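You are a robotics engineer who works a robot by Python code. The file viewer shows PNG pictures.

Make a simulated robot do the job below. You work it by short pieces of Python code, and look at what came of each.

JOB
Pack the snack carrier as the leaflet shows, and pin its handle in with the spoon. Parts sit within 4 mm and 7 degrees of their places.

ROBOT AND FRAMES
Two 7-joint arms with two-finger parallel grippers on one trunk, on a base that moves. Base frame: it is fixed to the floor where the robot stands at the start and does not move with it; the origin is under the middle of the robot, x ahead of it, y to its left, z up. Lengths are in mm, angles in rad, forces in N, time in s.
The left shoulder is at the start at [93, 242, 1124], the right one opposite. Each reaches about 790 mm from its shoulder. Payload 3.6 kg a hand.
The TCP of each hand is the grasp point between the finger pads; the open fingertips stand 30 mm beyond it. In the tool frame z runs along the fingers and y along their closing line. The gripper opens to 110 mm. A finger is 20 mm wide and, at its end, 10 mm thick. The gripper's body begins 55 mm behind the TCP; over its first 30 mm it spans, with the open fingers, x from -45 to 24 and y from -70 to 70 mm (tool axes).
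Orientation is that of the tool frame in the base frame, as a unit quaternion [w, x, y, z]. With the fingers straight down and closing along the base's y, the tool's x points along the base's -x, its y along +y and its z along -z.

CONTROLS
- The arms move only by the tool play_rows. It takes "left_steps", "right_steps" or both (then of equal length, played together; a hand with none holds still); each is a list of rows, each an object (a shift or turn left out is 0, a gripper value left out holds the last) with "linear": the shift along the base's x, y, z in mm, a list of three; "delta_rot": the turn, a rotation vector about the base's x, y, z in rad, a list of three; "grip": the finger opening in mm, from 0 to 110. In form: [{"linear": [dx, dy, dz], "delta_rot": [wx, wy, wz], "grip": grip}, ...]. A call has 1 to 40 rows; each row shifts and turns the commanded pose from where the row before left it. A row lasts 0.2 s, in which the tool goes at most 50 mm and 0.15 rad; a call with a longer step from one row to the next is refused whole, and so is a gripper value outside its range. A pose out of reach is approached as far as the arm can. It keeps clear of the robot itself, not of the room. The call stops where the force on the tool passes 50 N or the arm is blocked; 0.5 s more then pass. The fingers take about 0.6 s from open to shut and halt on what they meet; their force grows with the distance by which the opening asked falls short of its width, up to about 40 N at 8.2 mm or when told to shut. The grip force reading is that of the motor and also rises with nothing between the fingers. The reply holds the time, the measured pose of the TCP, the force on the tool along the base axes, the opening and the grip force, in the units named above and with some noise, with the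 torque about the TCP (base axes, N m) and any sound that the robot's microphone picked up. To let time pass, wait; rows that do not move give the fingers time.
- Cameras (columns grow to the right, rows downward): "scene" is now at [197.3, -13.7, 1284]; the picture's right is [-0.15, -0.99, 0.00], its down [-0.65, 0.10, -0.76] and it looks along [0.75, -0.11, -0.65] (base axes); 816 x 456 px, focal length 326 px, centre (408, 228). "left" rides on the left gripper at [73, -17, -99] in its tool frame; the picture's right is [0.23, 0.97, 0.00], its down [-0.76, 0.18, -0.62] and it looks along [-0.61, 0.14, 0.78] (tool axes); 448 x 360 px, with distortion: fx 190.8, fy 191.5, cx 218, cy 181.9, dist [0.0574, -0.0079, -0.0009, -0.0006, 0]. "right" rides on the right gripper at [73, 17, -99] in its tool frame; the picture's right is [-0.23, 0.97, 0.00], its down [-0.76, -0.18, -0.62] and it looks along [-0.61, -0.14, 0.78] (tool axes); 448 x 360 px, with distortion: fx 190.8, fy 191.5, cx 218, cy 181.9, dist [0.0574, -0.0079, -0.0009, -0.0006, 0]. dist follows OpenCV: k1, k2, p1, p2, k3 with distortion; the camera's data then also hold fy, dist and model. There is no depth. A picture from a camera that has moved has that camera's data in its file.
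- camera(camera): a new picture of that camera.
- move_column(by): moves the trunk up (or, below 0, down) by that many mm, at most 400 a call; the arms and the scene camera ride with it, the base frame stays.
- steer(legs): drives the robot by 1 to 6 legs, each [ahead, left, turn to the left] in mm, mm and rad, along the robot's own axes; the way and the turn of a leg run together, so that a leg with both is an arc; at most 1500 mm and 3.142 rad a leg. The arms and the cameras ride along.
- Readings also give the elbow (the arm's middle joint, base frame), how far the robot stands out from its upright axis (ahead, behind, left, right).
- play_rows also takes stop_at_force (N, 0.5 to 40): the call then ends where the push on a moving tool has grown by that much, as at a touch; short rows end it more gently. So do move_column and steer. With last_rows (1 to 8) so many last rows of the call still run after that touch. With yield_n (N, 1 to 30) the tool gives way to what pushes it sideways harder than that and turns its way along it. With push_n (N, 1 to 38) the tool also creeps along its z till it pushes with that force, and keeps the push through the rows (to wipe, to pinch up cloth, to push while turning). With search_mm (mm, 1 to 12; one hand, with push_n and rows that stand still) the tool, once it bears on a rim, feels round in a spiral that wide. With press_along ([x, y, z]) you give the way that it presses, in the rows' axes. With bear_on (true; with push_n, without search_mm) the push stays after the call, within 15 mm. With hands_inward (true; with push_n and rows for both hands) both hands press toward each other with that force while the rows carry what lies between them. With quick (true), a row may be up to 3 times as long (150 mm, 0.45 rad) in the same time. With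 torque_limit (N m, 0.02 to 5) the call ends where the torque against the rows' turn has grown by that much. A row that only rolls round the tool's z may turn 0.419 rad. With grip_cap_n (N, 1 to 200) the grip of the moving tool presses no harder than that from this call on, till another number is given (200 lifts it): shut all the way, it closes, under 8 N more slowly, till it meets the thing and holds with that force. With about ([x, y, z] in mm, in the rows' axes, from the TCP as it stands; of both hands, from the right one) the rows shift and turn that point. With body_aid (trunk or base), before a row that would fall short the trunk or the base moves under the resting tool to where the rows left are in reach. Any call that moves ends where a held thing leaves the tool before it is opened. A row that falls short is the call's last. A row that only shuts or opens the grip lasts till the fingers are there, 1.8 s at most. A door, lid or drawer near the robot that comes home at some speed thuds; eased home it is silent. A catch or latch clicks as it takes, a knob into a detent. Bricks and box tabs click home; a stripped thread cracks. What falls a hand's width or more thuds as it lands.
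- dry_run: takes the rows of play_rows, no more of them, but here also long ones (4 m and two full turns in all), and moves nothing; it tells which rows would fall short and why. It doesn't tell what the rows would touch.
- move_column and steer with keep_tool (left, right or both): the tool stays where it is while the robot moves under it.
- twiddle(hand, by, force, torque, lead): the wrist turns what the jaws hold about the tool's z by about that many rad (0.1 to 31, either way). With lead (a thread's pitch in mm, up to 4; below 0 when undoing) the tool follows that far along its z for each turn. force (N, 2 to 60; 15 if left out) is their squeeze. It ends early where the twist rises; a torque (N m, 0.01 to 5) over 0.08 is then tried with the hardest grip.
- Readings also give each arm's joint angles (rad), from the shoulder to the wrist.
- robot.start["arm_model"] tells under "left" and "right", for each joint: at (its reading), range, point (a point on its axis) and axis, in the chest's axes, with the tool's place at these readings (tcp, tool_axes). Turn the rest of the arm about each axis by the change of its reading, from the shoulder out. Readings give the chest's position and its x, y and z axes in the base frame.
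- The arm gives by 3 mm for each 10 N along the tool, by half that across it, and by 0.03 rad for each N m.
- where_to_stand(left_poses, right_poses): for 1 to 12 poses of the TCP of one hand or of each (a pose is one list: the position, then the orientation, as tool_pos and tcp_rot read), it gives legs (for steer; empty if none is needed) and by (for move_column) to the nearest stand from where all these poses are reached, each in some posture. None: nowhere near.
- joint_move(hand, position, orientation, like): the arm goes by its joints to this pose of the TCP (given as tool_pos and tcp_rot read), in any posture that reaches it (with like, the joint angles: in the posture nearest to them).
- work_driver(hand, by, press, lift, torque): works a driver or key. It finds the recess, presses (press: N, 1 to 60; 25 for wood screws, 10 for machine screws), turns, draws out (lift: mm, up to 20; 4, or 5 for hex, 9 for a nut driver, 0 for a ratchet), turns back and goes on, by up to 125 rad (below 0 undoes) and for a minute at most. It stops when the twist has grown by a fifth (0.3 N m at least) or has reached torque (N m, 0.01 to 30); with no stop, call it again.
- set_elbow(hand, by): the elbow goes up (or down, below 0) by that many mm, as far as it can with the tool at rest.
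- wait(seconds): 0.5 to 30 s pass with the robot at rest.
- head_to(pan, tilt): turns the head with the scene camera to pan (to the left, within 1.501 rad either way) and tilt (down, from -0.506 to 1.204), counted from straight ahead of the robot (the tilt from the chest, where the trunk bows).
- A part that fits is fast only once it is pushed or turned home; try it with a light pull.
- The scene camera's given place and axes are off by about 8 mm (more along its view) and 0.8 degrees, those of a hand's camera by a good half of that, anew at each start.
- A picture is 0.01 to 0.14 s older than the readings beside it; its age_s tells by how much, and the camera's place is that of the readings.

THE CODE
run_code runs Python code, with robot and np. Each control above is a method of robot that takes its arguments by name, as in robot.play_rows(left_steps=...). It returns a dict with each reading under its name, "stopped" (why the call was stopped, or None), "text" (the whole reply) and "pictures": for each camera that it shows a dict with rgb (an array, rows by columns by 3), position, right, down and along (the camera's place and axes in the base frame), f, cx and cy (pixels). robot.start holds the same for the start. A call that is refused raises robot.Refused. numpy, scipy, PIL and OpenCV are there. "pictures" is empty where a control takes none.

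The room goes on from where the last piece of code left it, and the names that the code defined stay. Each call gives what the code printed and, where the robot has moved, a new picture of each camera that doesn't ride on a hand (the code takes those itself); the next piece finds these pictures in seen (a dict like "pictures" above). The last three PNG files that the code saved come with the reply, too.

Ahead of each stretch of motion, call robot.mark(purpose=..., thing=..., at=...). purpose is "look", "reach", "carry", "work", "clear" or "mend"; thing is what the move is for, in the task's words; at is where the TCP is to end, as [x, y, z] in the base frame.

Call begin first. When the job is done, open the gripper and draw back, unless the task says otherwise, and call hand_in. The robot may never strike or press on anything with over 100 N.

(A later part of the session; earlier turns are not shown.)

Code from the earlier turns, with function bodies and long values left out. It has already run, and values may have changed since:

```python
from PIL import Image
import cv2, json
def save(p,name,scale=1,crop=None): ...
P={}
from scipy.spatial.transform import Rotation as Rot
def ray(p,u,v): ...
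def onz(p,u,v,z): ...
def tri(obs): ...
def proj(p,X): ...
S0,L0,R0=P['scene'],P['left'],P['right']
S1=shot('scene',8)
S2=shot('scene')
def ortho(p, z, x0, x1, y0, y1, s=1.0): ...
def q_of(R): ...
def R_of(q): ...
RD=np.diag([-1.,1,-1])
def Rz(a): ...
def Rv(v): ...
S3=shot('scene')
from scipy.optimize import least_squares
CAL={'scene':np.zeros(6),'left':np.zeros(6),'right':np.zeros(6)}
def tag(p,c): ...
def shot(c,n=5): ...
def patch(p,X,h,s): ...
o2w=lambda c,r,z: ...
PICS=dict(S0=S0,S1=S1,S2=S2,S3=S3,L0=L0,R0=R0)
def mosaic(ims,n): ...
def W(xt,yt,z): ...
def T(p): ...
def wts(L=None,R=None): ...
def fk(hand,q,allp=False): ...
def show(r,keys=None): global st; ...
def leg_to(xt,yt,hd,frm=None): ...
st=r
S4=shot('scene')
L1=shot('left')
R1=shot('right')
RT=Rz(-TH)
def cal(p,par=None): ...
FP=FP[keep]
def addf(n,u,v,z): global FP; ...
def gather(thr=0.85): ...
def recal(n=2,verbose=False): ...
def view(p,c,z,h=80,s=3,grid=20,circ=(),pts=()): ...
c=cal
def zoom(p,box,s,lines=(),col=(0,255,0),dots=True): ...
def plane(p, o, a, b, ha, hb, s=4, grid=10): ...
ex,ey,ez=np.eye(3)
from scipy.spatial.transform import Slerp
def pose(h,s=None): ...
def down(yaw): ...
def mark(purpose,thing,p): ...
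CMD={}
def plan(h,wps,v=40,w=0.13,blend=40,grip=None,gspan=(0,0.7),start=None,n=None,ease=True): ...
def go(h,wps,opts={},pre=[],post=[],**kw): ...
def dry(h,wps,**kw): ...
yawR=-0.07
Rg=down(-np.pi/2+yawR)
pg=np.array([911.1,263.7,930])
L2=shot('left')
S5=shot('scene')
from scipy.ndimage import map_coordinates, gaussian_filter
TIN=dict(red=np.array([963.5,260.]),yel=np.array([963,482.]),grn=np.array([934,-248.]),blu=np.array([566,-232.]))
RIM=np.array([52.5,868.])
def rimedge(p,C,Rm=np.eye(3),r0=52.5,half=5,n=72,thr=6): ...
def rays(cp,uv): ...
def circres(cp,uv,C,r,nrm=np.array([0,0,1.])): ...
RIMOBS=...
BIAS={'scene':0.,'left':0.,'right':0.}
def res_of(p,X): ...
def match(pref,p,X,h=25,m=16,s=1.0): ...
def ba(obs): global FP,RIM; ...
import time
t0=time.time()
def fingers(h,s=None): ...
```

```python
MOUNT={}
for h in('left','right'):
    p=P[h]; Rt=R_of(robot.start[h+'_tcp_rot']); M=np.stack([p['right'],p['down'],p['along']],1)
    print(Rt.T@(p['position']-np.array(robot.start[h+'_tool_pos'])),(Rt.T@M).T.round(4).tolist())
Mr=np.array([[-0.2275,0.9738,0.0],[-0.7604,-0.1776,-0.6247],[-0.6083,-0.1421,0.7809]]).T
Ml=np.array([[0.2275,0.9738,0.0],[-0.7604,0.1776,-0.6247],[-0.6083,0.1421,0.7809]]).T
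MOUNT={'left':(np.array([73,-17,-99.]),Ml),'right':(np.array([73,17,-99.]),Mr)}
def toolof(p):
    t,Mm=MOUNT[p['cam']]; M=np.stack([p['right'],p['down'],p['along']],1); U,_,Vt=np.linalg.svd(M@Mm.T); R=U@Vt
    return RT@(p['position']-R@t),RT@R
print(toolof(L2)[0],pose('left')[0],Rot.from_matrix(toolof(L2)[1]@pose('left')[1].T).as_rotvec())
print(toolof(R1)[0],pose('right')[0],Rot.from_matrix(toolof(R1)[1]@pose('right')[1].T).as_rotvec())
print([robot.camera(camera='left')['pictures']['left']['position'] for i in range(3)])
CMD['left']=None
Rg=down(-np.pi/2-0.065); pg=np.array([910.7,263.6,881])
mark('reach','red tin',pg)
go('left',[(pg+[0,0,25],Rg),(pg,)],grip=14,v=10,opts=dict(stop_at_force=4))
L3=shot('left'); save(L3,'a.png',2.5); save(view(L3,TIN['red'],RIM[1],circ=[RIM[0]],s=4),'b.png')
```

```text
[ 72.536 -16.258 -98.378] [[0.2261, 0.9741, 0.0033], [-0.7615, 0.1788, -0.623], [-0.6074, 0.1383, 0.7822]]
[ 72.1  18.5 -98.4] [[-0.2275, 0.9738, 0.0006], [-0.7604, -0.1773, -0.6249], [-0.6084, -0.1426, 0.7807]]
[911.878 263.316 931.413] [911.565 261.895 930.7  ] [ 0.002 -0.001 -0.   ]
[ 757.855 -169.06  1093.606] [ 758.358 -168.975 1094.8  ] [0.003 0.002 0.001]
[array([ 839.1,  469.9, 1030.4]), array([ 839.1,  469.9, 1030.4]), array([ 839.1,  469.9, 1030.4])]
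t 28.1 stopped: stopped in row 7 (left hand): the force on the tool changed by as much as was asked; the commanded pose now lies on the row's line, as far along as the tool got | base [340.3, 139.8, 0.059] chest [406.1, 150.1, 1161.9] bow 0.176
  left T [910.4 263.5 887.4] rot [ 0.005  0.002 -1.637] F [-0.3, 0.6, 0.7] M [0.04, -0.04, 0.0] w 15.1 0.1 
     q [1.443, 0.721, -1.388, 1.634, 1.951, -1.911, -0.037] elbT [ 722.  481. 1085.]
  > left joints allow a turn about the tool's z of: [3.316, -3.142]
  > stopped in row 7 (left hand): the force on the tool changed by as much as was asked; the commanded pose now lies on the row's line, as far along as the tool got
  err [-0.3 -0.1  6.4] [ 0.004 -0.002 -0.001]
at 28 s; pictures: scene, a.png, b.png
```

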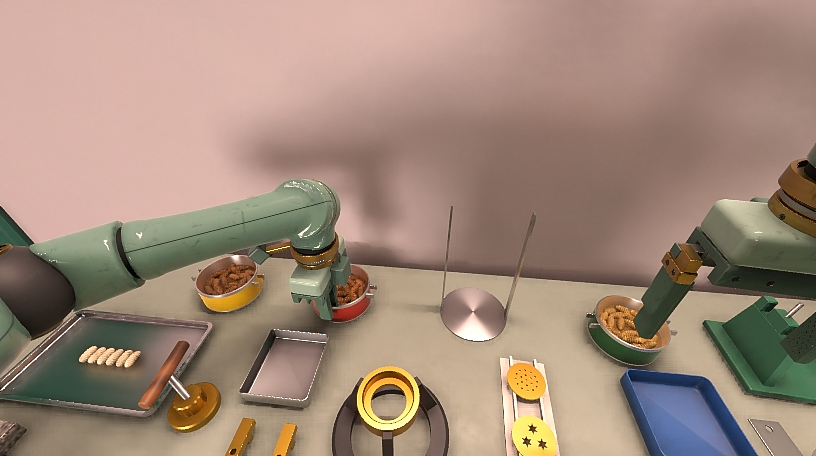

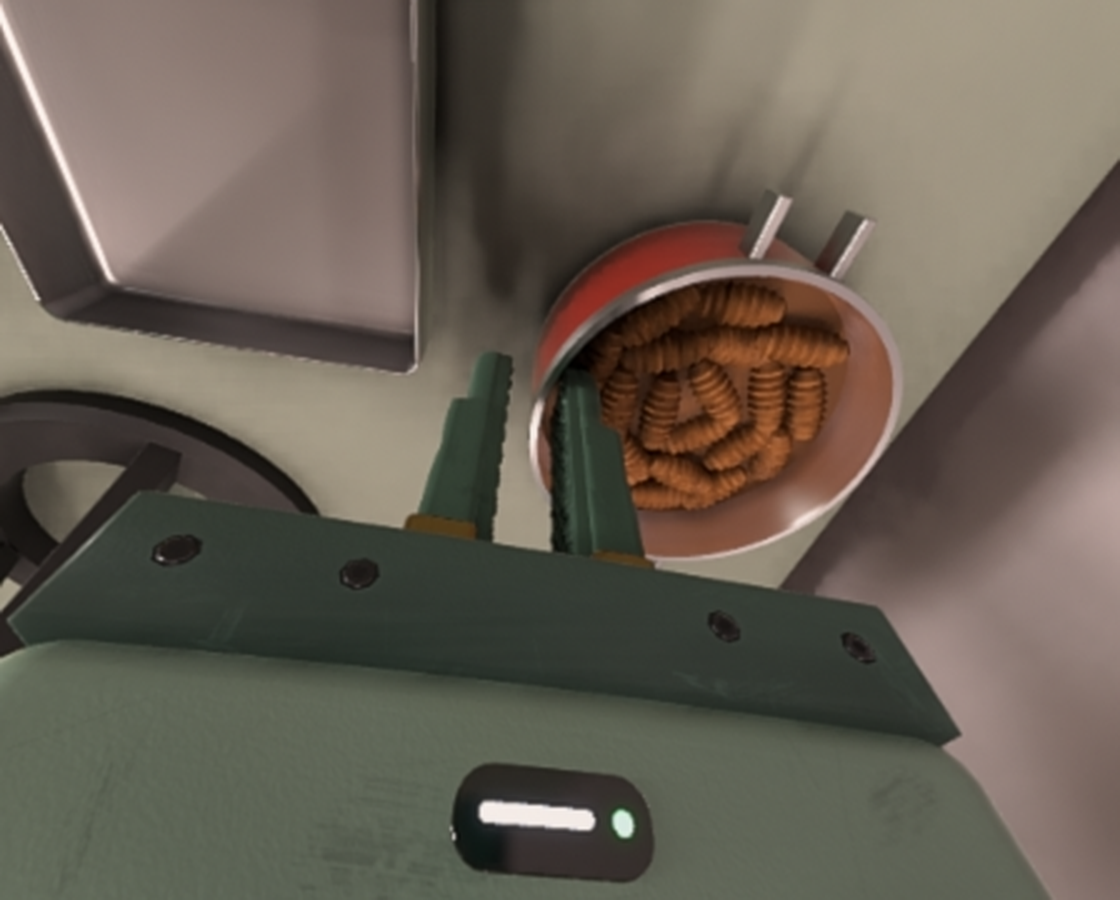

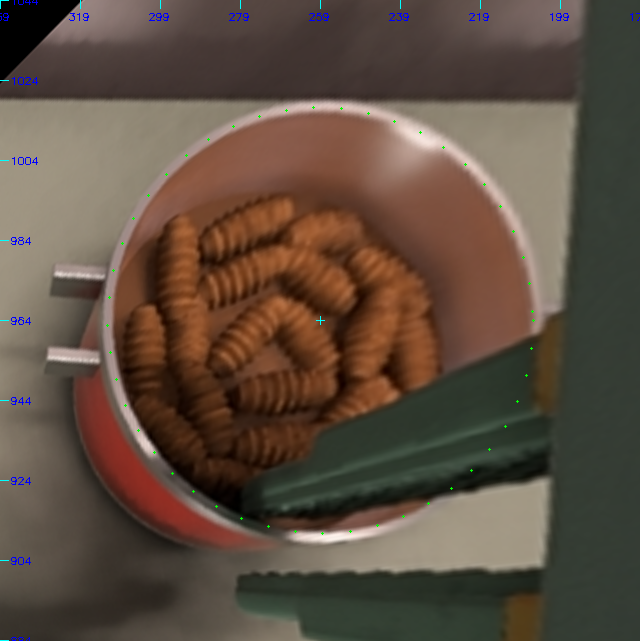

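```python
MOUNT={'left':(np.array([72.65,-16.97,-98.6]),Ml),'right':(np.array([72.65,16.97,-98.6]),Mr)}
def pose(h,s=None):
    if s is not None: return RT@np.array(s[h+'_tool_pos'],float), RT@R_of(s[h+'_tcp_rot'])
    return toolof(tag(robot.camera(camera=h)['pictures'][h],h))
def fitrim(ps,C0,Rm=np.eye(3),free=(1,1,1,1,1),r=None,half=5):
    r=r or RIM[0]; C=np.array(C0,float); f=np.array(free,float)
    for it in range(3):
        U=[rimedge(p,C,Rm,r0=r,half=half if it==0 else 3,n=120) for p in ps]
        def res(v):
            n=Rv([v[3],v[4],0])@Rm[:,2]
            return np.concatenate([(circres(cal(p),uv,C+v[:3],r,n)-BIAS[p['cam']])/0.3 for p,uv in zip(ps,U) if len(uv)]+[v*(1-f)*[1e2,1e2,1e2,1e5,1e5]])
        s=least_squares(lambda v:res(v*f),np.zeros(5),loss='cauchy',x_scale=[1,1,1,.02,.02]); v=s.x*f
        C=C+v[:3]; Rm=Rv([v[3],v[4],0])@Rm
    print('rim',C.round(1),'normal',Rm[:,2],'inl',int((np.abs(s.fun[:-5])<1.5).sum()),[len(u) for u in U])
    return C,Rm
S6=shot('scene')
fitrim([L2],[964,260,869]); fitrim([L3],[964,260,869]); 
fitrim([L2],[964,260,869],free=(1,1,0,0,0)); fitrim([L3],[964,260,869],free=(1,1,0,0,0)); fitrim([L2,L3],[964,260,869],free=(1,1,1,0,0))
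print(pose('left'))
save(mosaic([view(p,TIN['red'],864,s=4) for p in (L2,L3,S5,S6)],2),'a.png')
```

```text
rim [964.6 259.9 868.8] normal [-0.001 -0.004  1.   ] inl 98 [109]
rim [963.9 258.8 868.4] normal [-0.002 -0.002  1.   ] inl 90 [108]
rim [964.5 259.9 869. ] normal [0. 0. 1.] inl 98 [109]
rim [963.5 259.  869. ] normal [0. 0. 1.] inl 81 [108]
rim [964.6 259.8 868.7] normal [0. 0. 1.] inl 122 [109, 110]
(array([908.988, 264.732, 887.381]), array([[ 0.067,  0.998,  0.001],
       [ 0.998, -0.067,  0.005],
       [ 0.005,  0.001, -1.   ]]))
at 28 s; pictures: a.png
```

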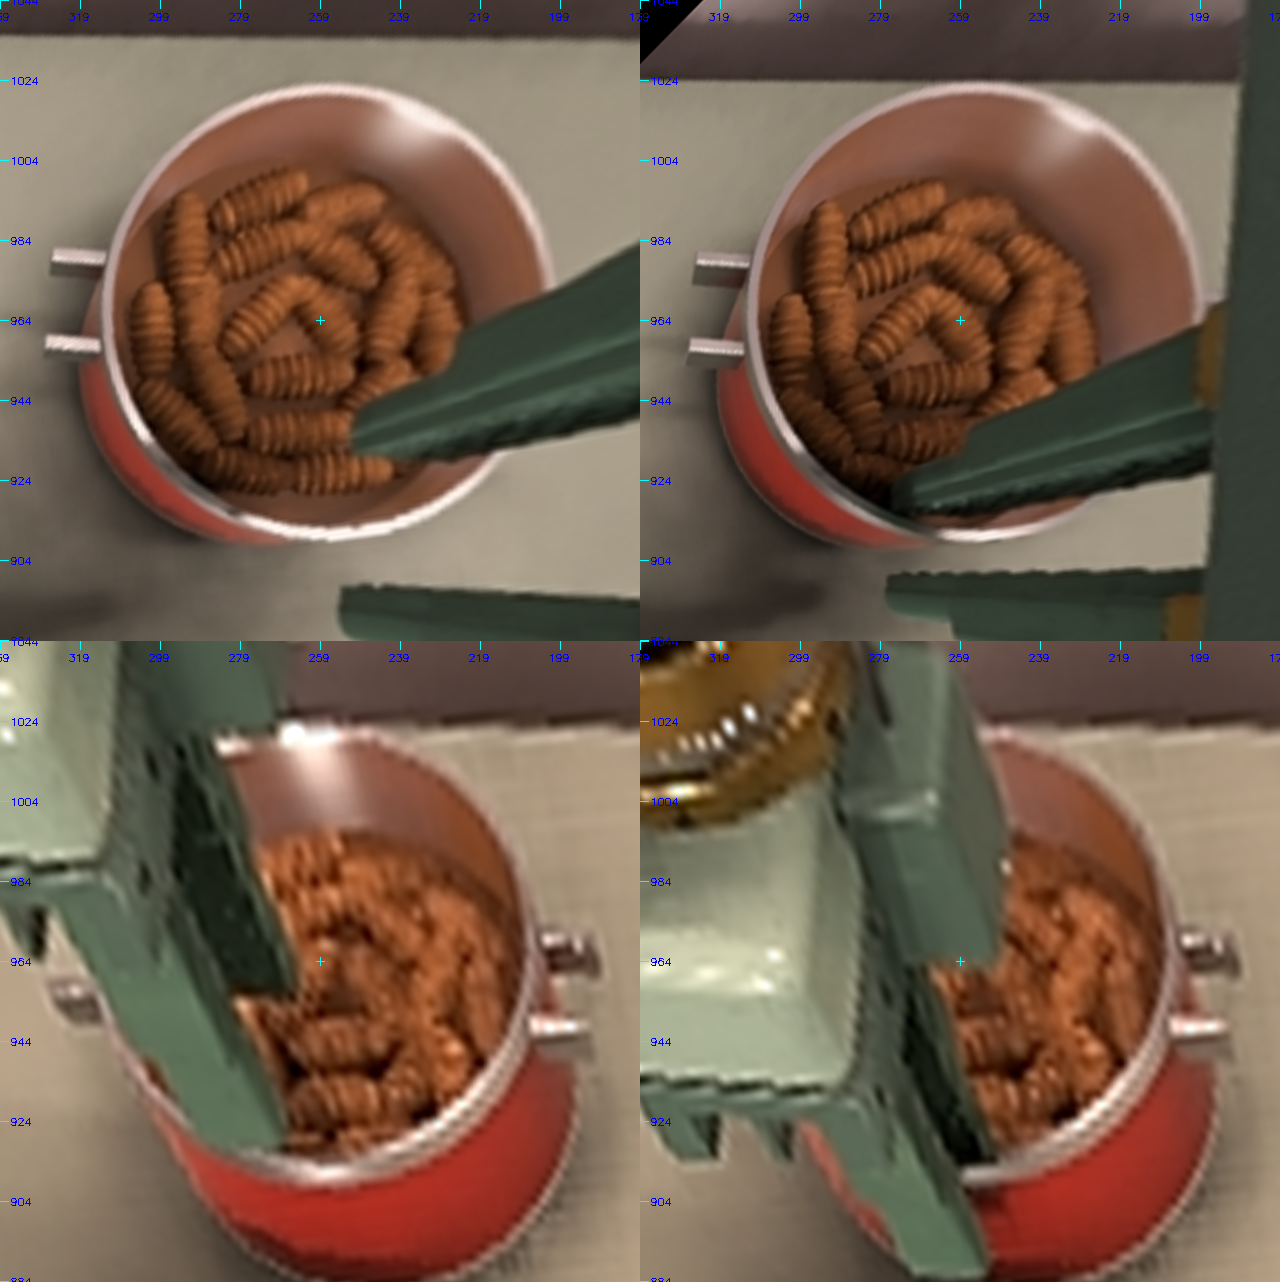

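```python
_pose=pose
def pose(h,s=None):
    if s is not None: return _pose(h,s)
    a,Ra=_pose(h); b,Rb=_pose(h,st)
    return (a+b)/2,Rot.from_matrix([Ra,Rb]).mean().as_matrix()
def row(d=(0,0,0),w=(0,0,0),g=None):
    r=dict(linear=[float(a) for a in RT.T@np.array(d,float)],delta_rot=[float(a) for a in RT.T@np.array(w,float)])
    if g is not None: r['grip']=float(g)
    return r
def play(h,rows,**o):
    r=robot.play_rows(**{h+'_steps':rows},**o); show(r,[h]); CMD[h]=None; return r
play('left',[row((1,-1.8,0.3),g=12),row(g=0),row()])
mark('carry','red tin',(909,12,1120))
play('left',[row((0,0,z)) for z in(3,8,12,10,5)]+[row(),row()])
L4=shot('left'); save(L4,'a.png',2.5)
p,R=toolof(L4); C,Rm=fitrim([L4],p+[54,-3.5,-19]); print(p,R.T@(C-p),R.T@Rm[:,2])
S7=shot('scene'); save(S7,'b.png',5,(260,180,420,340))
```

```text
t 28.9 stopped: None | base [340.3, 139.8, 0.059] chest [406.2, 150.1, 1161.9] bow 0.176
  left T [909.3 262.  888.8] rot [ 0.     0.002 -1.637] F [0.6, -0.5, 0.2] M [0.02, -0.01, 0.0] w 4.0 40.0 
     q [1.445, 0.717, -1.388, 1.63, 1.953, -1.913, -0.037] elbT [ 723.  480. 1084.]
  > left_mean force: [0.1, 0.63, 0.56]
  > right_mean force: [0.4, -0.51, 0.01]
  > left joints allow a turn about the tool's z of: [3.316, -3.142]
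t 30.6 stopped: None | base [340.3, 139.8, 0.059] chest [406.4, 150.2, 1161.9] bow 0.176
  left T [908.6 264.  925.9] rot [ 0.002  0.002 -1.637] F [0.3, -0.1, -2.8] M [-0.01, 0.13, 0.0] w 4.0 40.4 
     q [1.531, 0.731, -1.393, 1.658, 2.061, -1.986, 0.017] elbT [ 723.  484. 1110.]
  > left_mean force: [0.39, 0.26, -1.69]
  > right_mean force: [-0.23, 0.11, -0.17]
  > left joints allow a turn about the tool's z of: [3.316, -3.142]
rim [962.7 260.6 905.6] normal [ 0.003 -0.001  1.   ] inl 87 [107]
[910.1   265.394 925.364] [-1.449 52.834 19.721] [ 0.003  0.002 -1.   ]
at 31 s; pictures: scene, a.png, b.png
```

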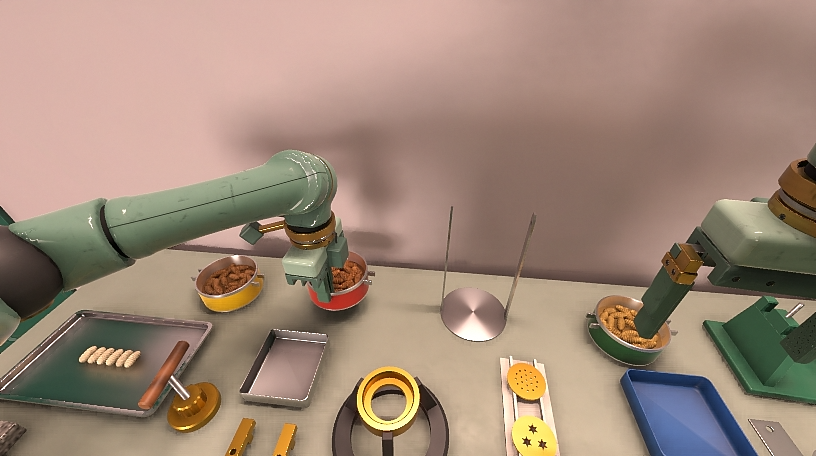

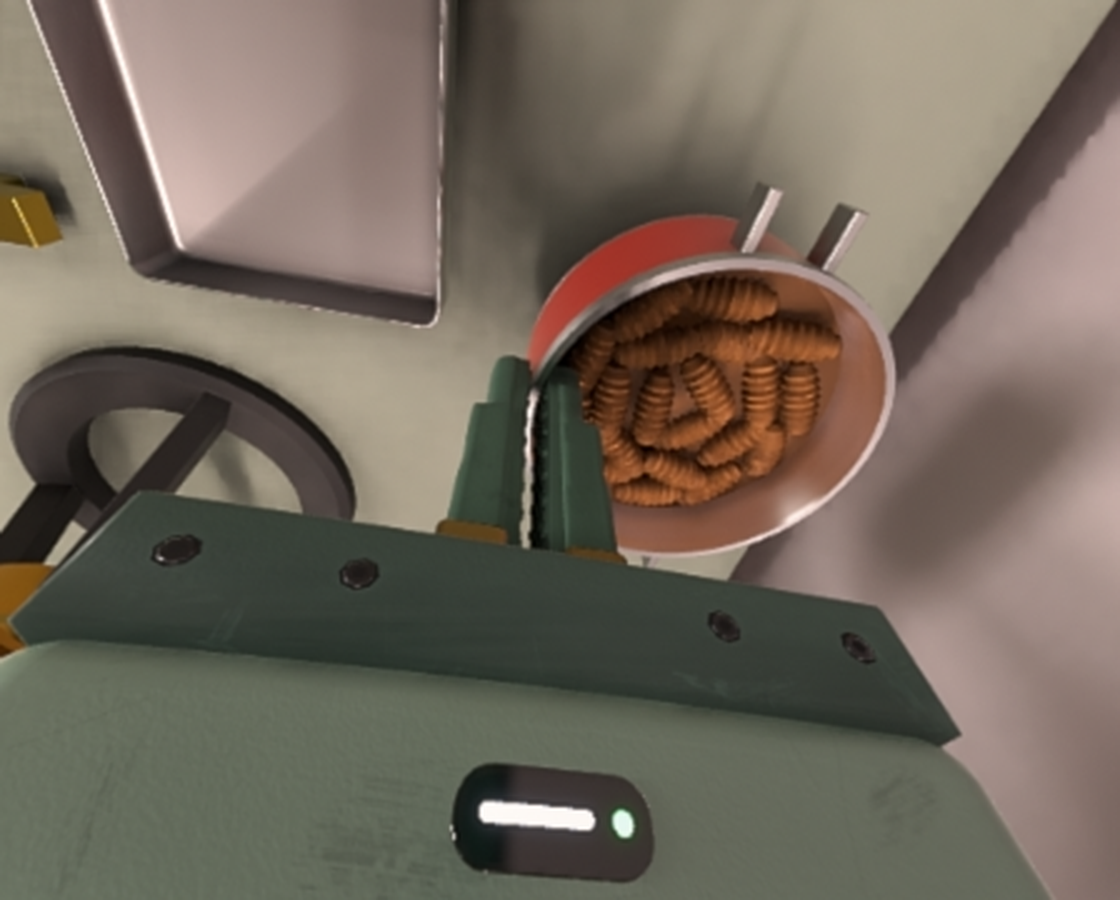

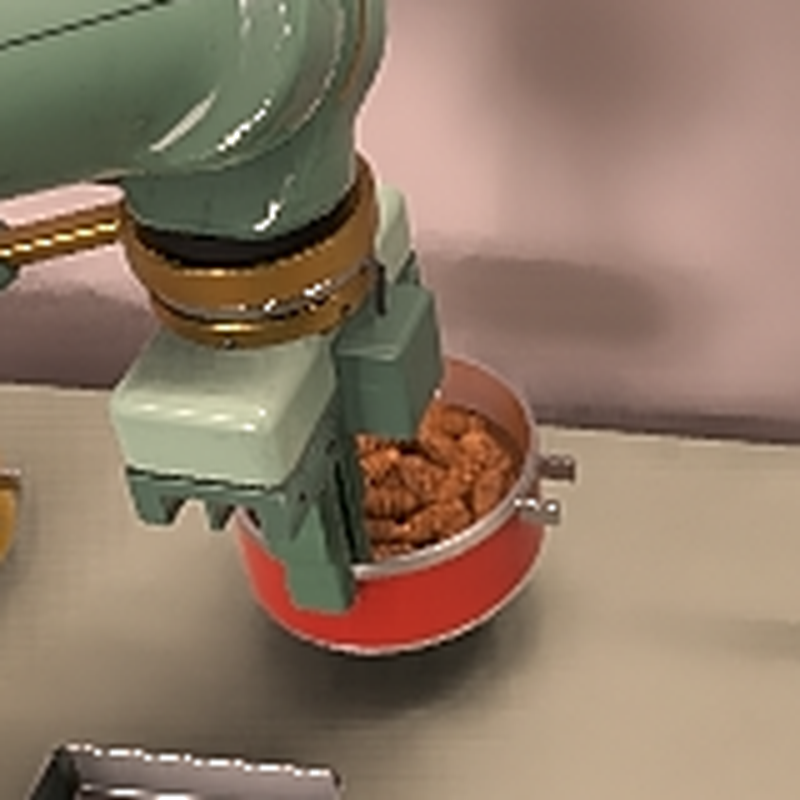

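```python
EST={}
def fuse(h,pred=None):
    a,Ra=_pose(h); b,Rb=_pose(h,st); m=(a+b)/2; Rm=Rot.from_matrix([Ra,Rb]).mean().as_matrix()
    if pred is not None and h in EST and np.linalg.norm(m-pred[0])<3:
        w=min(EST[h][2],5)
        EST[h]=((pred[0]*w+2*m)/(w+2),Rot.from_matrix([pred[1],Rm]).mean([w,2]).as_matrix(),w+2)
    else: EST[h]=(m,Rm,2)
    CMD[h]=EST[h][:2]
    print('  est',EST[h][0].round(1),Rot.from_matrix(EST[h][1]@RD.T).as_rotvec(),'meas-pred',None if pred is None else (m-pred[0]).round(1))
def show(r,keys=None):
    global st
    st=r
    print('t',r['time_s'],'stopped:',r['stopped'],'| base',r['robot x, y, heading'],'chest z',r['chest position'][2])
    for h in keys or ('left','right'):
        print(' ',h,'T',T(np.array(r[h+'_tool_pos'])).round(1),'F',(RT@r[h+'_contact_force']).round(1),'mean',r.get(h+'_mean force'),'M',(RT@r[h+'_wrist_torque']).round(2),'w',r[h+'_width'],r[h+'_finger_force'],'q',np.round(r[h+'_joint angles'],2),'elb',T(np.array(r[h+'_elbow'])).round())
    known=set(robot.start.keys())
    for l in r['text'].split('\n'):
        if l.split(':')[0] not in known and 'mean force' not in l and 'joints allow' not in l and l!=r['stopped']: print('  >',l)
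def play(h,rows,**o):
    p,R=CMD.get(h) or pose(h)
    for a in rows: p=p+RT@np.array(a.get('linear',[0,0,0])); R=Rv(RT@np.array(a.get('delta_rot',[0,0,0])))@R
    r=robot.play_rows(**{h+'_steps':rows},**o); show(r,[h]); fuse(h,(p,R) if r['stopped'] is None and not o.get('push_n') and not o.get('yield_n') else None); return r
def go(h,wps,opts={},pre=[],post=[],**kw):
    rows,end=plan(h,wps,**kw); return play(h,pre+rows+post,**opts)
fuse('left'); fuse('right')
def tview(p,C,Rm,yaw,dz,h=80,s=5):
    # view in the tin's own frame: up = away from robot, left = left ear
    A=Rm@Rz(yaw); return plane(p,C+A[:,2]*dz,-A[:,1],A[:,0],h,h,s)
im=tview(L4,C,Rm,-0.066,-5); cv2.line(im,(0,400),(800,400),(0,255,0)); save(im,'c.png')
FC=np.array([962.5,8.1]); FY=-0.075
inh=np.array([-1.4,52.8,19.7]); Rp=down(-np.pi/2+FY); pp=np.array([*FC,1122])-Rp@inh; print(pp)
wps=[((905,215,1100),),((pp[0],130,1148),Rp),(pp,)]
dry('left',wps,v=32,blend=60)
```

```text
est [909.4 264.7 925.6] [ 0.003  0.003 -1.636] meas-pred None
  est [ 758.2 -168.8 1094.3] [-0.001  0.003 -0.092] meas-pred None
[ 909.953   13.452 1141.7  ]
15 every row is in reach
at 31 s; pictures: scene, c.png
```

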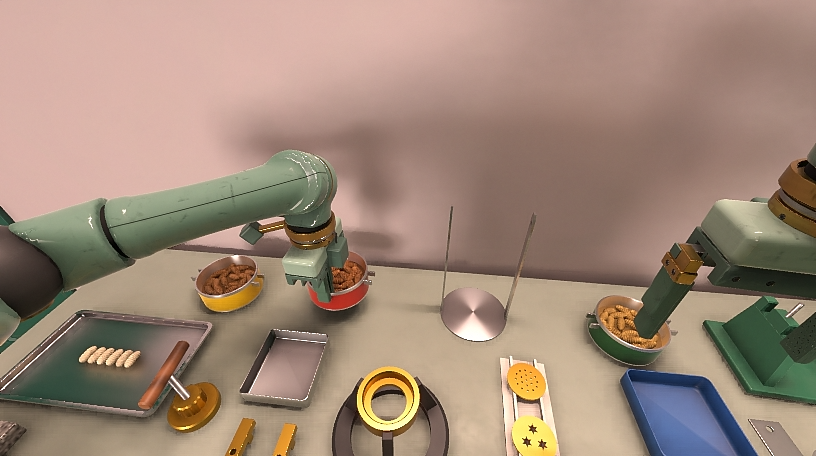

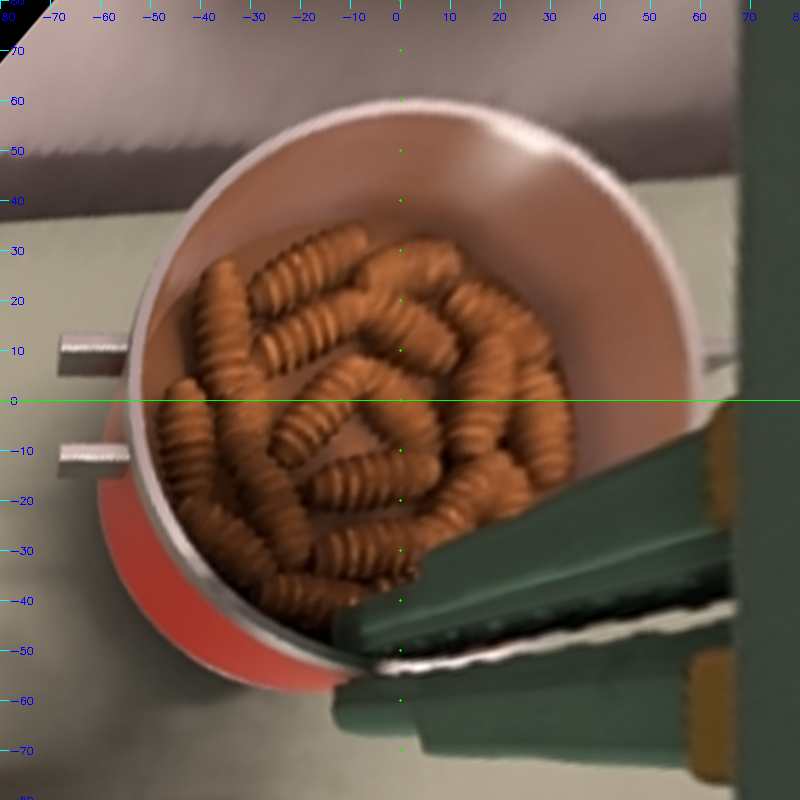

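```python
mark('carry','red tin',pp)
go('left',[((907,232,1100),),((pp[0],165,1149),Rp),(pp,)],v=32,blend=50,post=[row()])
L5=shot('left'); S8=shot('scene')
p,R=toolof(L5); C,Rm=fitrim([L5],p+R@inh); print(R.T@(C-p),R.T@Rm[:,2])
def frame_lines(c,yaw,r=58.5,w=7,t=1.5,H=1057):
    A=Rz(yaw); out=[]
    for sg in(1,-1):
        for rr in(r-t,r+t):
            out.append([np.array([*c,0])+A@[x,sg*rr,z] for x,z in [(-w,820),(-w,880),(-w,940),(-w,1000),(-w,H-8),(-3.5,H),(3.5,H),(w,H-8),(w,1000),(w,940),(w,880),(w,820)]])
    out.append([np.array([*c,820])+[60*np.cos(a),60*np.sin(a),0] for a in np.linspace(0,6.283,60)])
    return out
save(L5,'a.png',2.5); save(zoom(L5,(150,0,330,130),6,frame_lines(FC,FY),dots=False),'b.png')
save(zoom(S8,(400,60,600,350),3.5),'c.png')
```

```text
t 34.2 stopped: None | base [340.3, 139.9, 0.059] chest z 1161.9
  left T [ 910.9   12.5 1141.1] F [-0.2 -0.3 -2.6] mean None M [0.01 0.08 0.03] w 4.0 40.0 q [ 2.08 -0.09 -1.52  0.86  2.62 -2.26  0.24] elb [ 747.  238. 1259.]
  est [ 910.4   13.1 1141.5] [ 0.001 -0.004 -1.644] meas-pred [ 1.  -0.8 -0.4]
rim [ 963.7    7.5 1121.9] normal [-0.001  0.006  1.   ] inl 94 [104]
[-1.431 52.855 19.873] [ 0.004  0.005 -1.   ]
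at 34 s; pictures: scene, a.png, b.png, c.png
```

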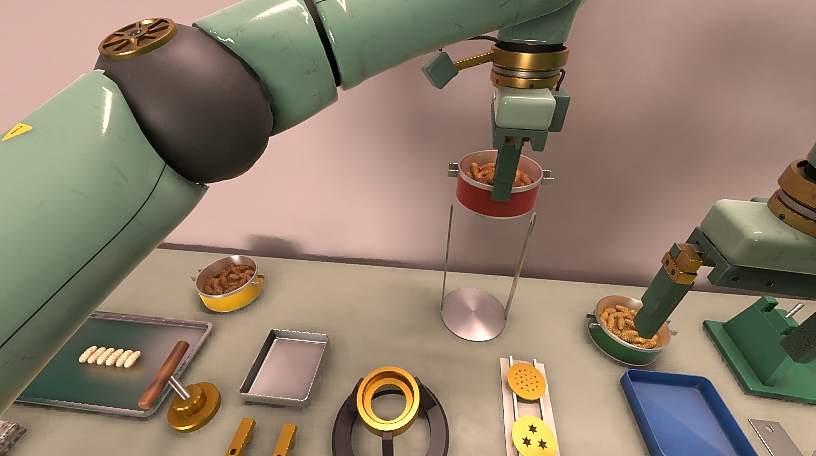

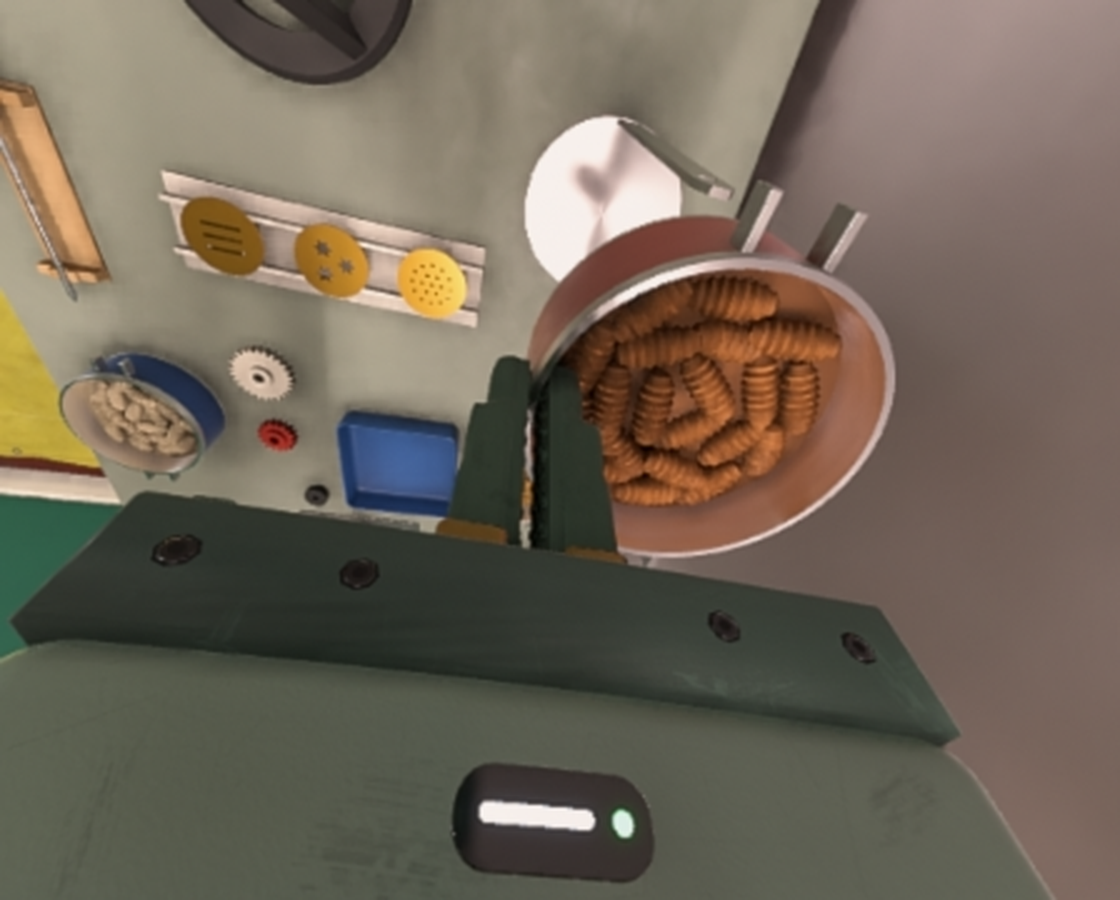

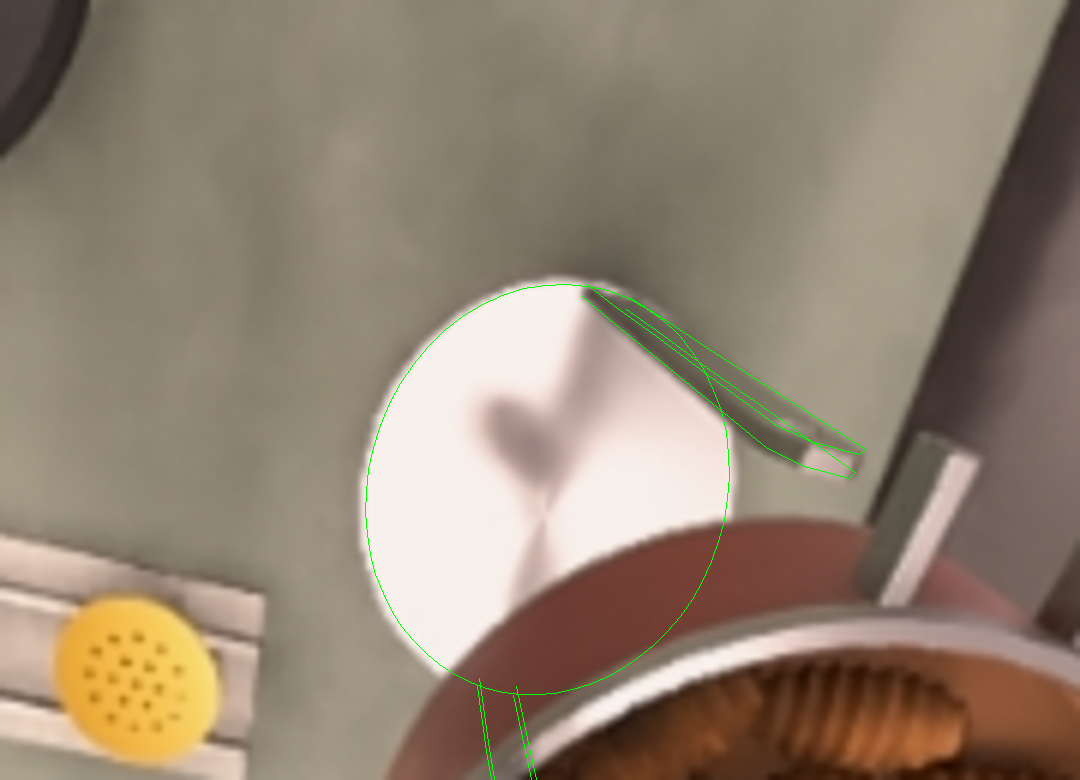

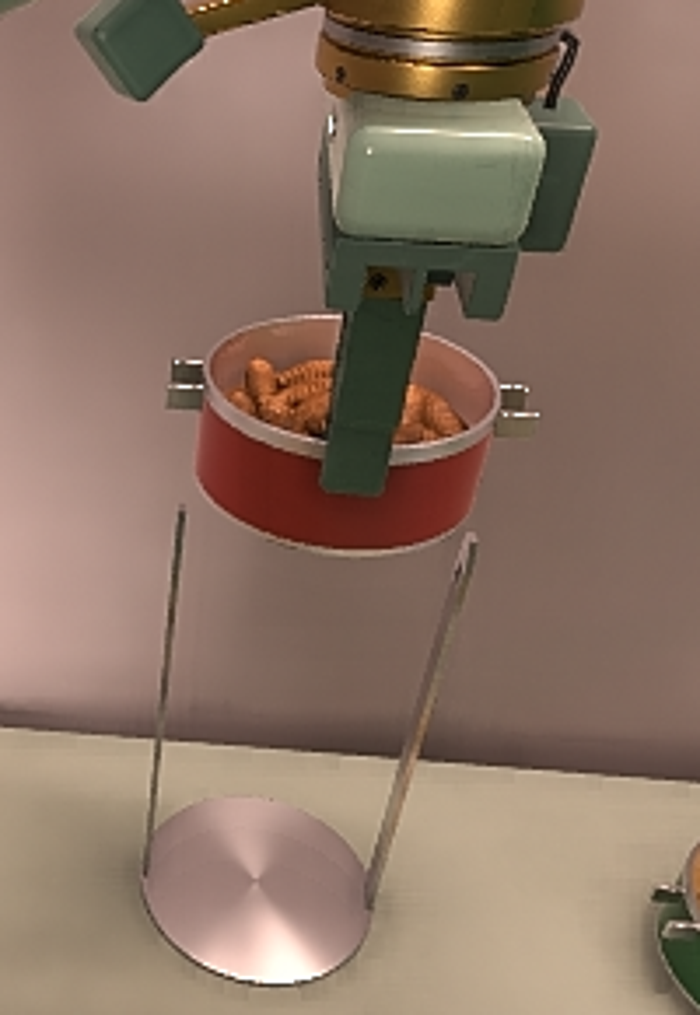

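```python
p0,R0_=CMD['left']; pt=p0+[-0.9,0.7,0]
mark('carry','red tin',(pt[0],pt[1],892))
go('left',[(pt-[0,0,8],Rp),(pt-[0,0,78],)],v=8,blend=3,ease=False,opts=dict(stop_at_force=3.5))
L6=shot('left'); S9=shot('scene')
p,R=toolof(L6); C,Rm=fitrim([L6],p+R@inh); print(R.T@(C-p),R.T@Rm[:,2])
save(zoom(L6,(190,0,400,230),4,frame_lines(FC,FY),dots=True),'b.png')
save(zoom(S9,(420,150,570,350),4),'c.png')
```

```text
t 37.8 stopped: None | base [340.3, 139.8, 0.059] chest z 1161.9
  left T [ 908.8   12.4 1063.6] F [-0.6 -0.1 -2.4] mean None M [0.01 0.13 0.  ] w 4.0 39.9 q [ 1.92 -0.02 -1.53  1.03  2.41 -2.09  0.23] elb [ 764.  255. 1215.]
  est [ 909.6   13.3 1063.3] [-0.    -0.002 -1.645] meas-pred [ 0.1 -1.3 -0.7]
rim [ 963.2    7.1 1042.3] normal [0.002 0.004 1.   ] inl 90 [104]
[-1.446 52.888 19.931] [ 0.003  0.005 -1.   ]
at 38 s; pictures: scene, b.png, c.png
```

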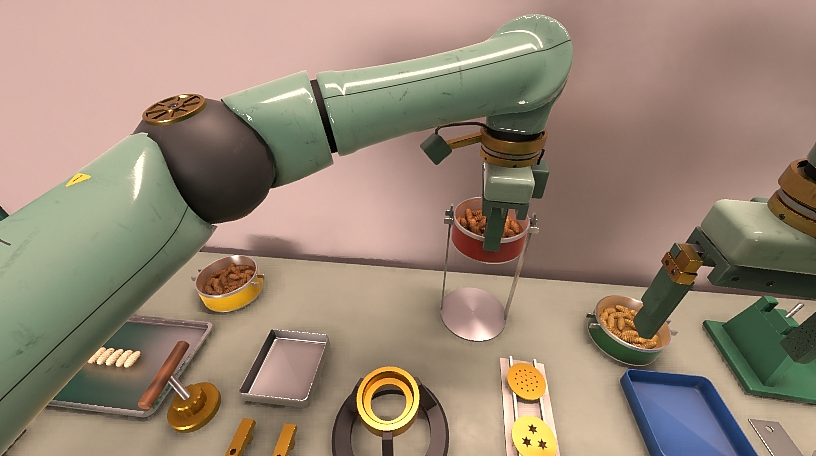

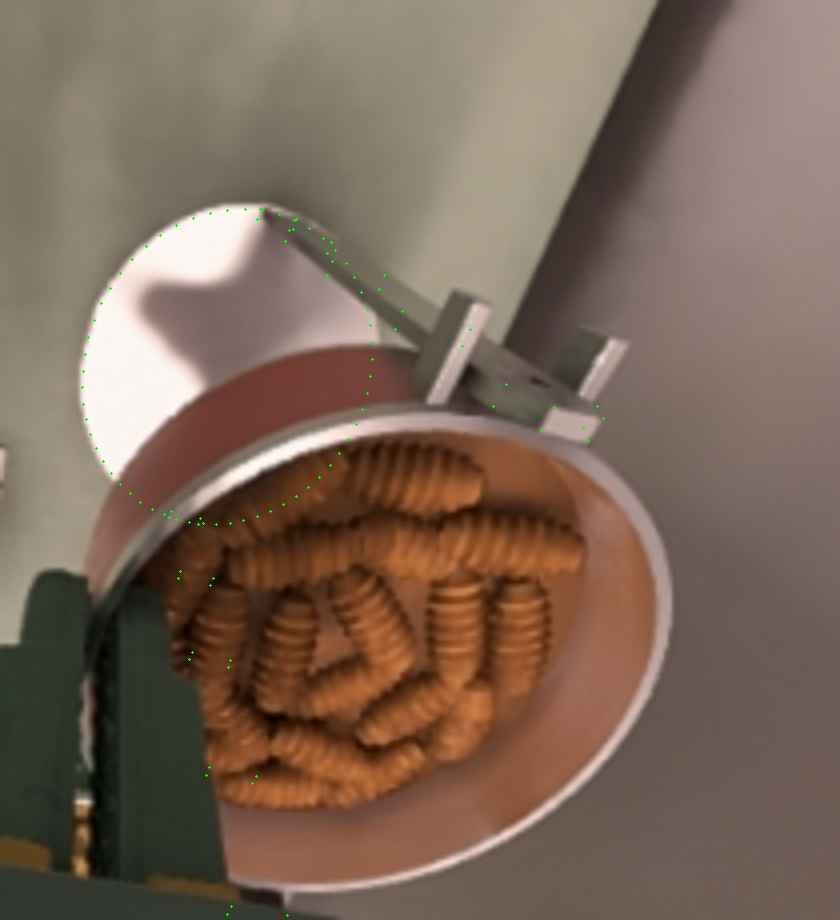

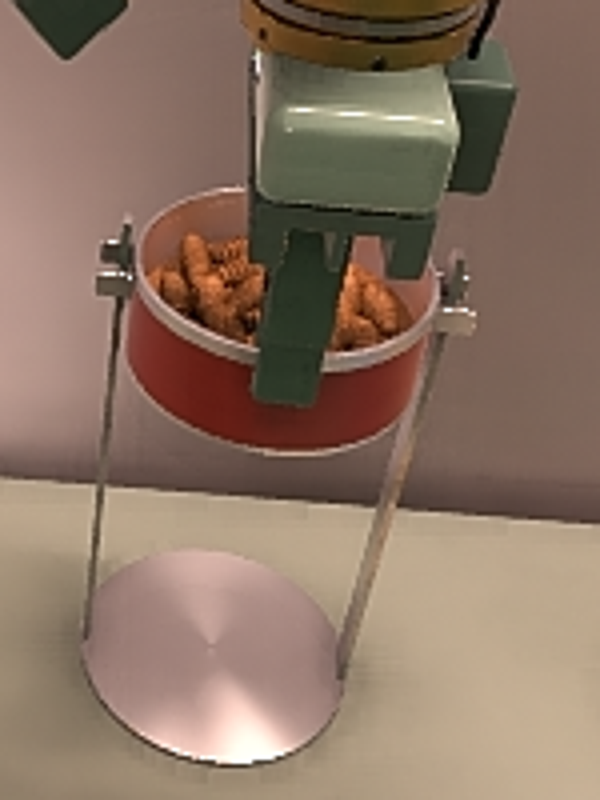

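```python
p0,_=CMD['left']
go('left',[((p0[0],p0[1]+0.5,905),Rp)],v=16)
go('left',[((p0[0],p0[1]+0.5,887),Rp)],v=2,ease=False,opts=dict(stop_at_force=2.5))
L7=shot('left'); S10=shot('scene')
p,R=toolof(L7); C,Rm=fitrim([L7],p+R@inh); print(R.T@(C-p),R.T@Rm[:,2])
save(zoom(L7,(190,0,448,230),4,frame_lines(FC,FY),dots=True),'b.png')
save(zoom(S10,(400,120,570,350),4,frame_lines(FC,FY)),'c.png')
```

```text
t 40.8 stopped: None | base [340.3, 139.8, 0.059] chest z 1161.9
  left T [908.5  12.9 905.2] F [-0.6  0.7 -1.5] mean None M [ 0.04  0.09 -0.01] w 4.0 40.2 q [ 1.62 -0.   -1.57  1.08  2.03 -1.82  0.11] elb [ 768.  261. 1116.]
  est [909.6  13.8 905.1] [-0.    -0.001 -1.645] meas-pred [ 0.1 -0.3  0.3]
t 43.3 stopped: stopped in row 10 (left hand): the force on the tool changed by as much as was asked; the commanded pose now lies on the row's line, as far along as the tool got | base [340.3, 139.9, 0.059] chest z 1161.9
  left T [910.   12.7 891.8] F [-0.3  0.  -0.3] mean None M [0.06 0.02 0.02] w 4.0 39.7 q [ 1.59 -0.01 -1.58  1.06  1.99 -1.8   0.09] elb [ 768.  259. 1109.]
  est [910.2  13.7 892. ] [ 0.005 -0.003 -1.646] meas-pred None
rim [963.3   9.  872.4] normal [-0.01   0.004  1.   ] inl 80 [99]
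[-1.671 53.088 20.119] [ 0.004 -0.004 -1.   ]
at 43 s; pictures: scene, b.png, c.png
```

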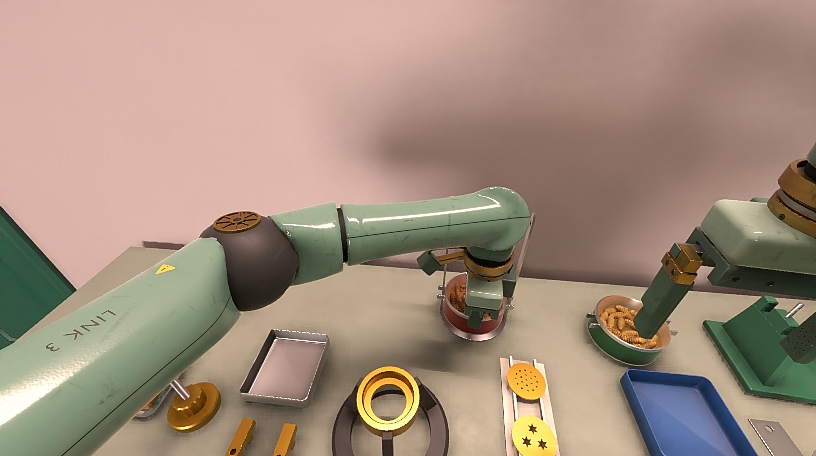

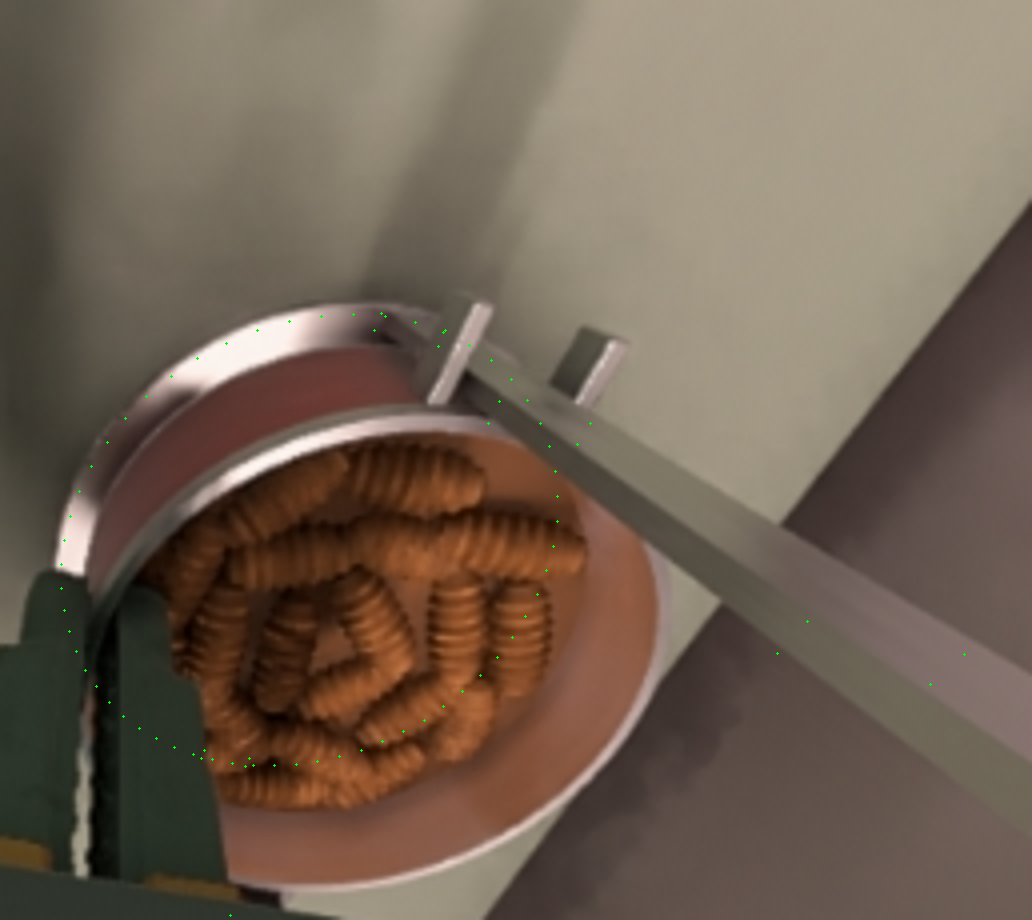

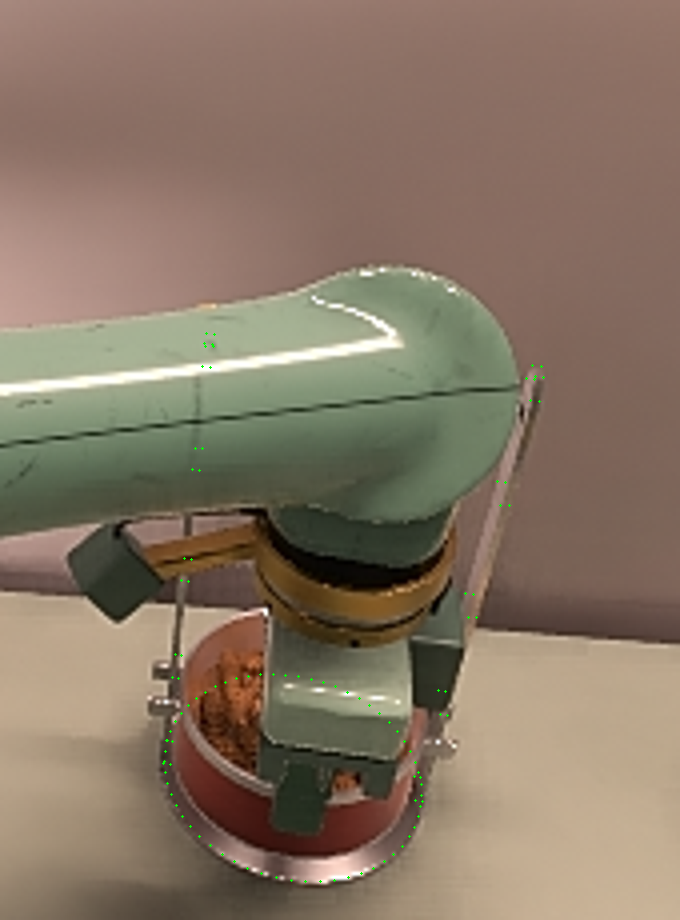

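```python
p0,_=CMD['left']
py=np.array([TIN['yel'][0]-53.2,TIN['yel'][1],930])
mark('clear','red tin',py)
go('left',[(p0+[0,0,40],),((850,22,985),),((850,130,1000),),((py[0]-8,py[1]-30,990),down(-np.pi/2)),(py,)],v=40,blend=40,pre=[row(g=16),row()],post=[row()])
L8=shot('left'); S11=shot('scene')
Cy,Rmy=fitrim([L8],[*TIN['yel'],869])
im=tview(L8,Cy,np.eye(3),0,-5,s=4); cv2.line(im,(0,320),(640,320),(0,255,0))
ims=[im]
for p in(R1,S1,S3):
    im=tview(p,np.array([*TIN['grn'],869]),np.eye(3),0,-5,s=4); cv2.line(im,(0,320),(640,320),(0,255,0)); ims.append(im)
save(mosaic(ims,2),'a.png')
save(zoom(S11,(400,180,570,350),4,frame_lines(FC,FY)),'c.png')
for yw in (np.pi/2,-np.pi/2+0.2):
    dry('right',[((882,-248,980),down(yw)),((882,-248,888),),((900,-200,1140),),((910,10,1145),),((910,10,940),)])
print([l for l in st['text'].split('\n') if 'allow' in l])
```

```text
t 48.1 stopped: None | base [340.3, 139.8, 0.059] chest z 1161.7
  left T [911.4 483.4 929. ] F [-0.5 -0.3 -0.9] mean None M [-0.   -0.01  0.01] w 16.1 0.0 q [ 1.55  1.15 -1.42  1.53  2.09 -1.88 -0.51] elb [ 635.  580. 1131.]
  est [911.4 483.3 929.4] [-0.002  0.003 -1.572] meas-pred [ 1.1 -0.6 -1.1]
rim [965.5 481.6 867.5] normal [-0.001 -0.003  1.   ] inl 99 [110]
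34 right hand would fall short: row 4, 5, 6, 7, 8, 9, 10, 11, 12, 13, 14, 19, 20, 21, 22 (row 4: joint 7 at its end (1 is at the shoulder); short by 7.0 mm and 0.07 rad; another posture of the arm reaches the last pose; with body_aid the robot looks for a place from which the rows are in reach)
31 every row is in reach
["left joints allow a turn about the tool's z of: [2.618, -3.665]"]
at 48 s; pictures: scene, a.png, c.png
```

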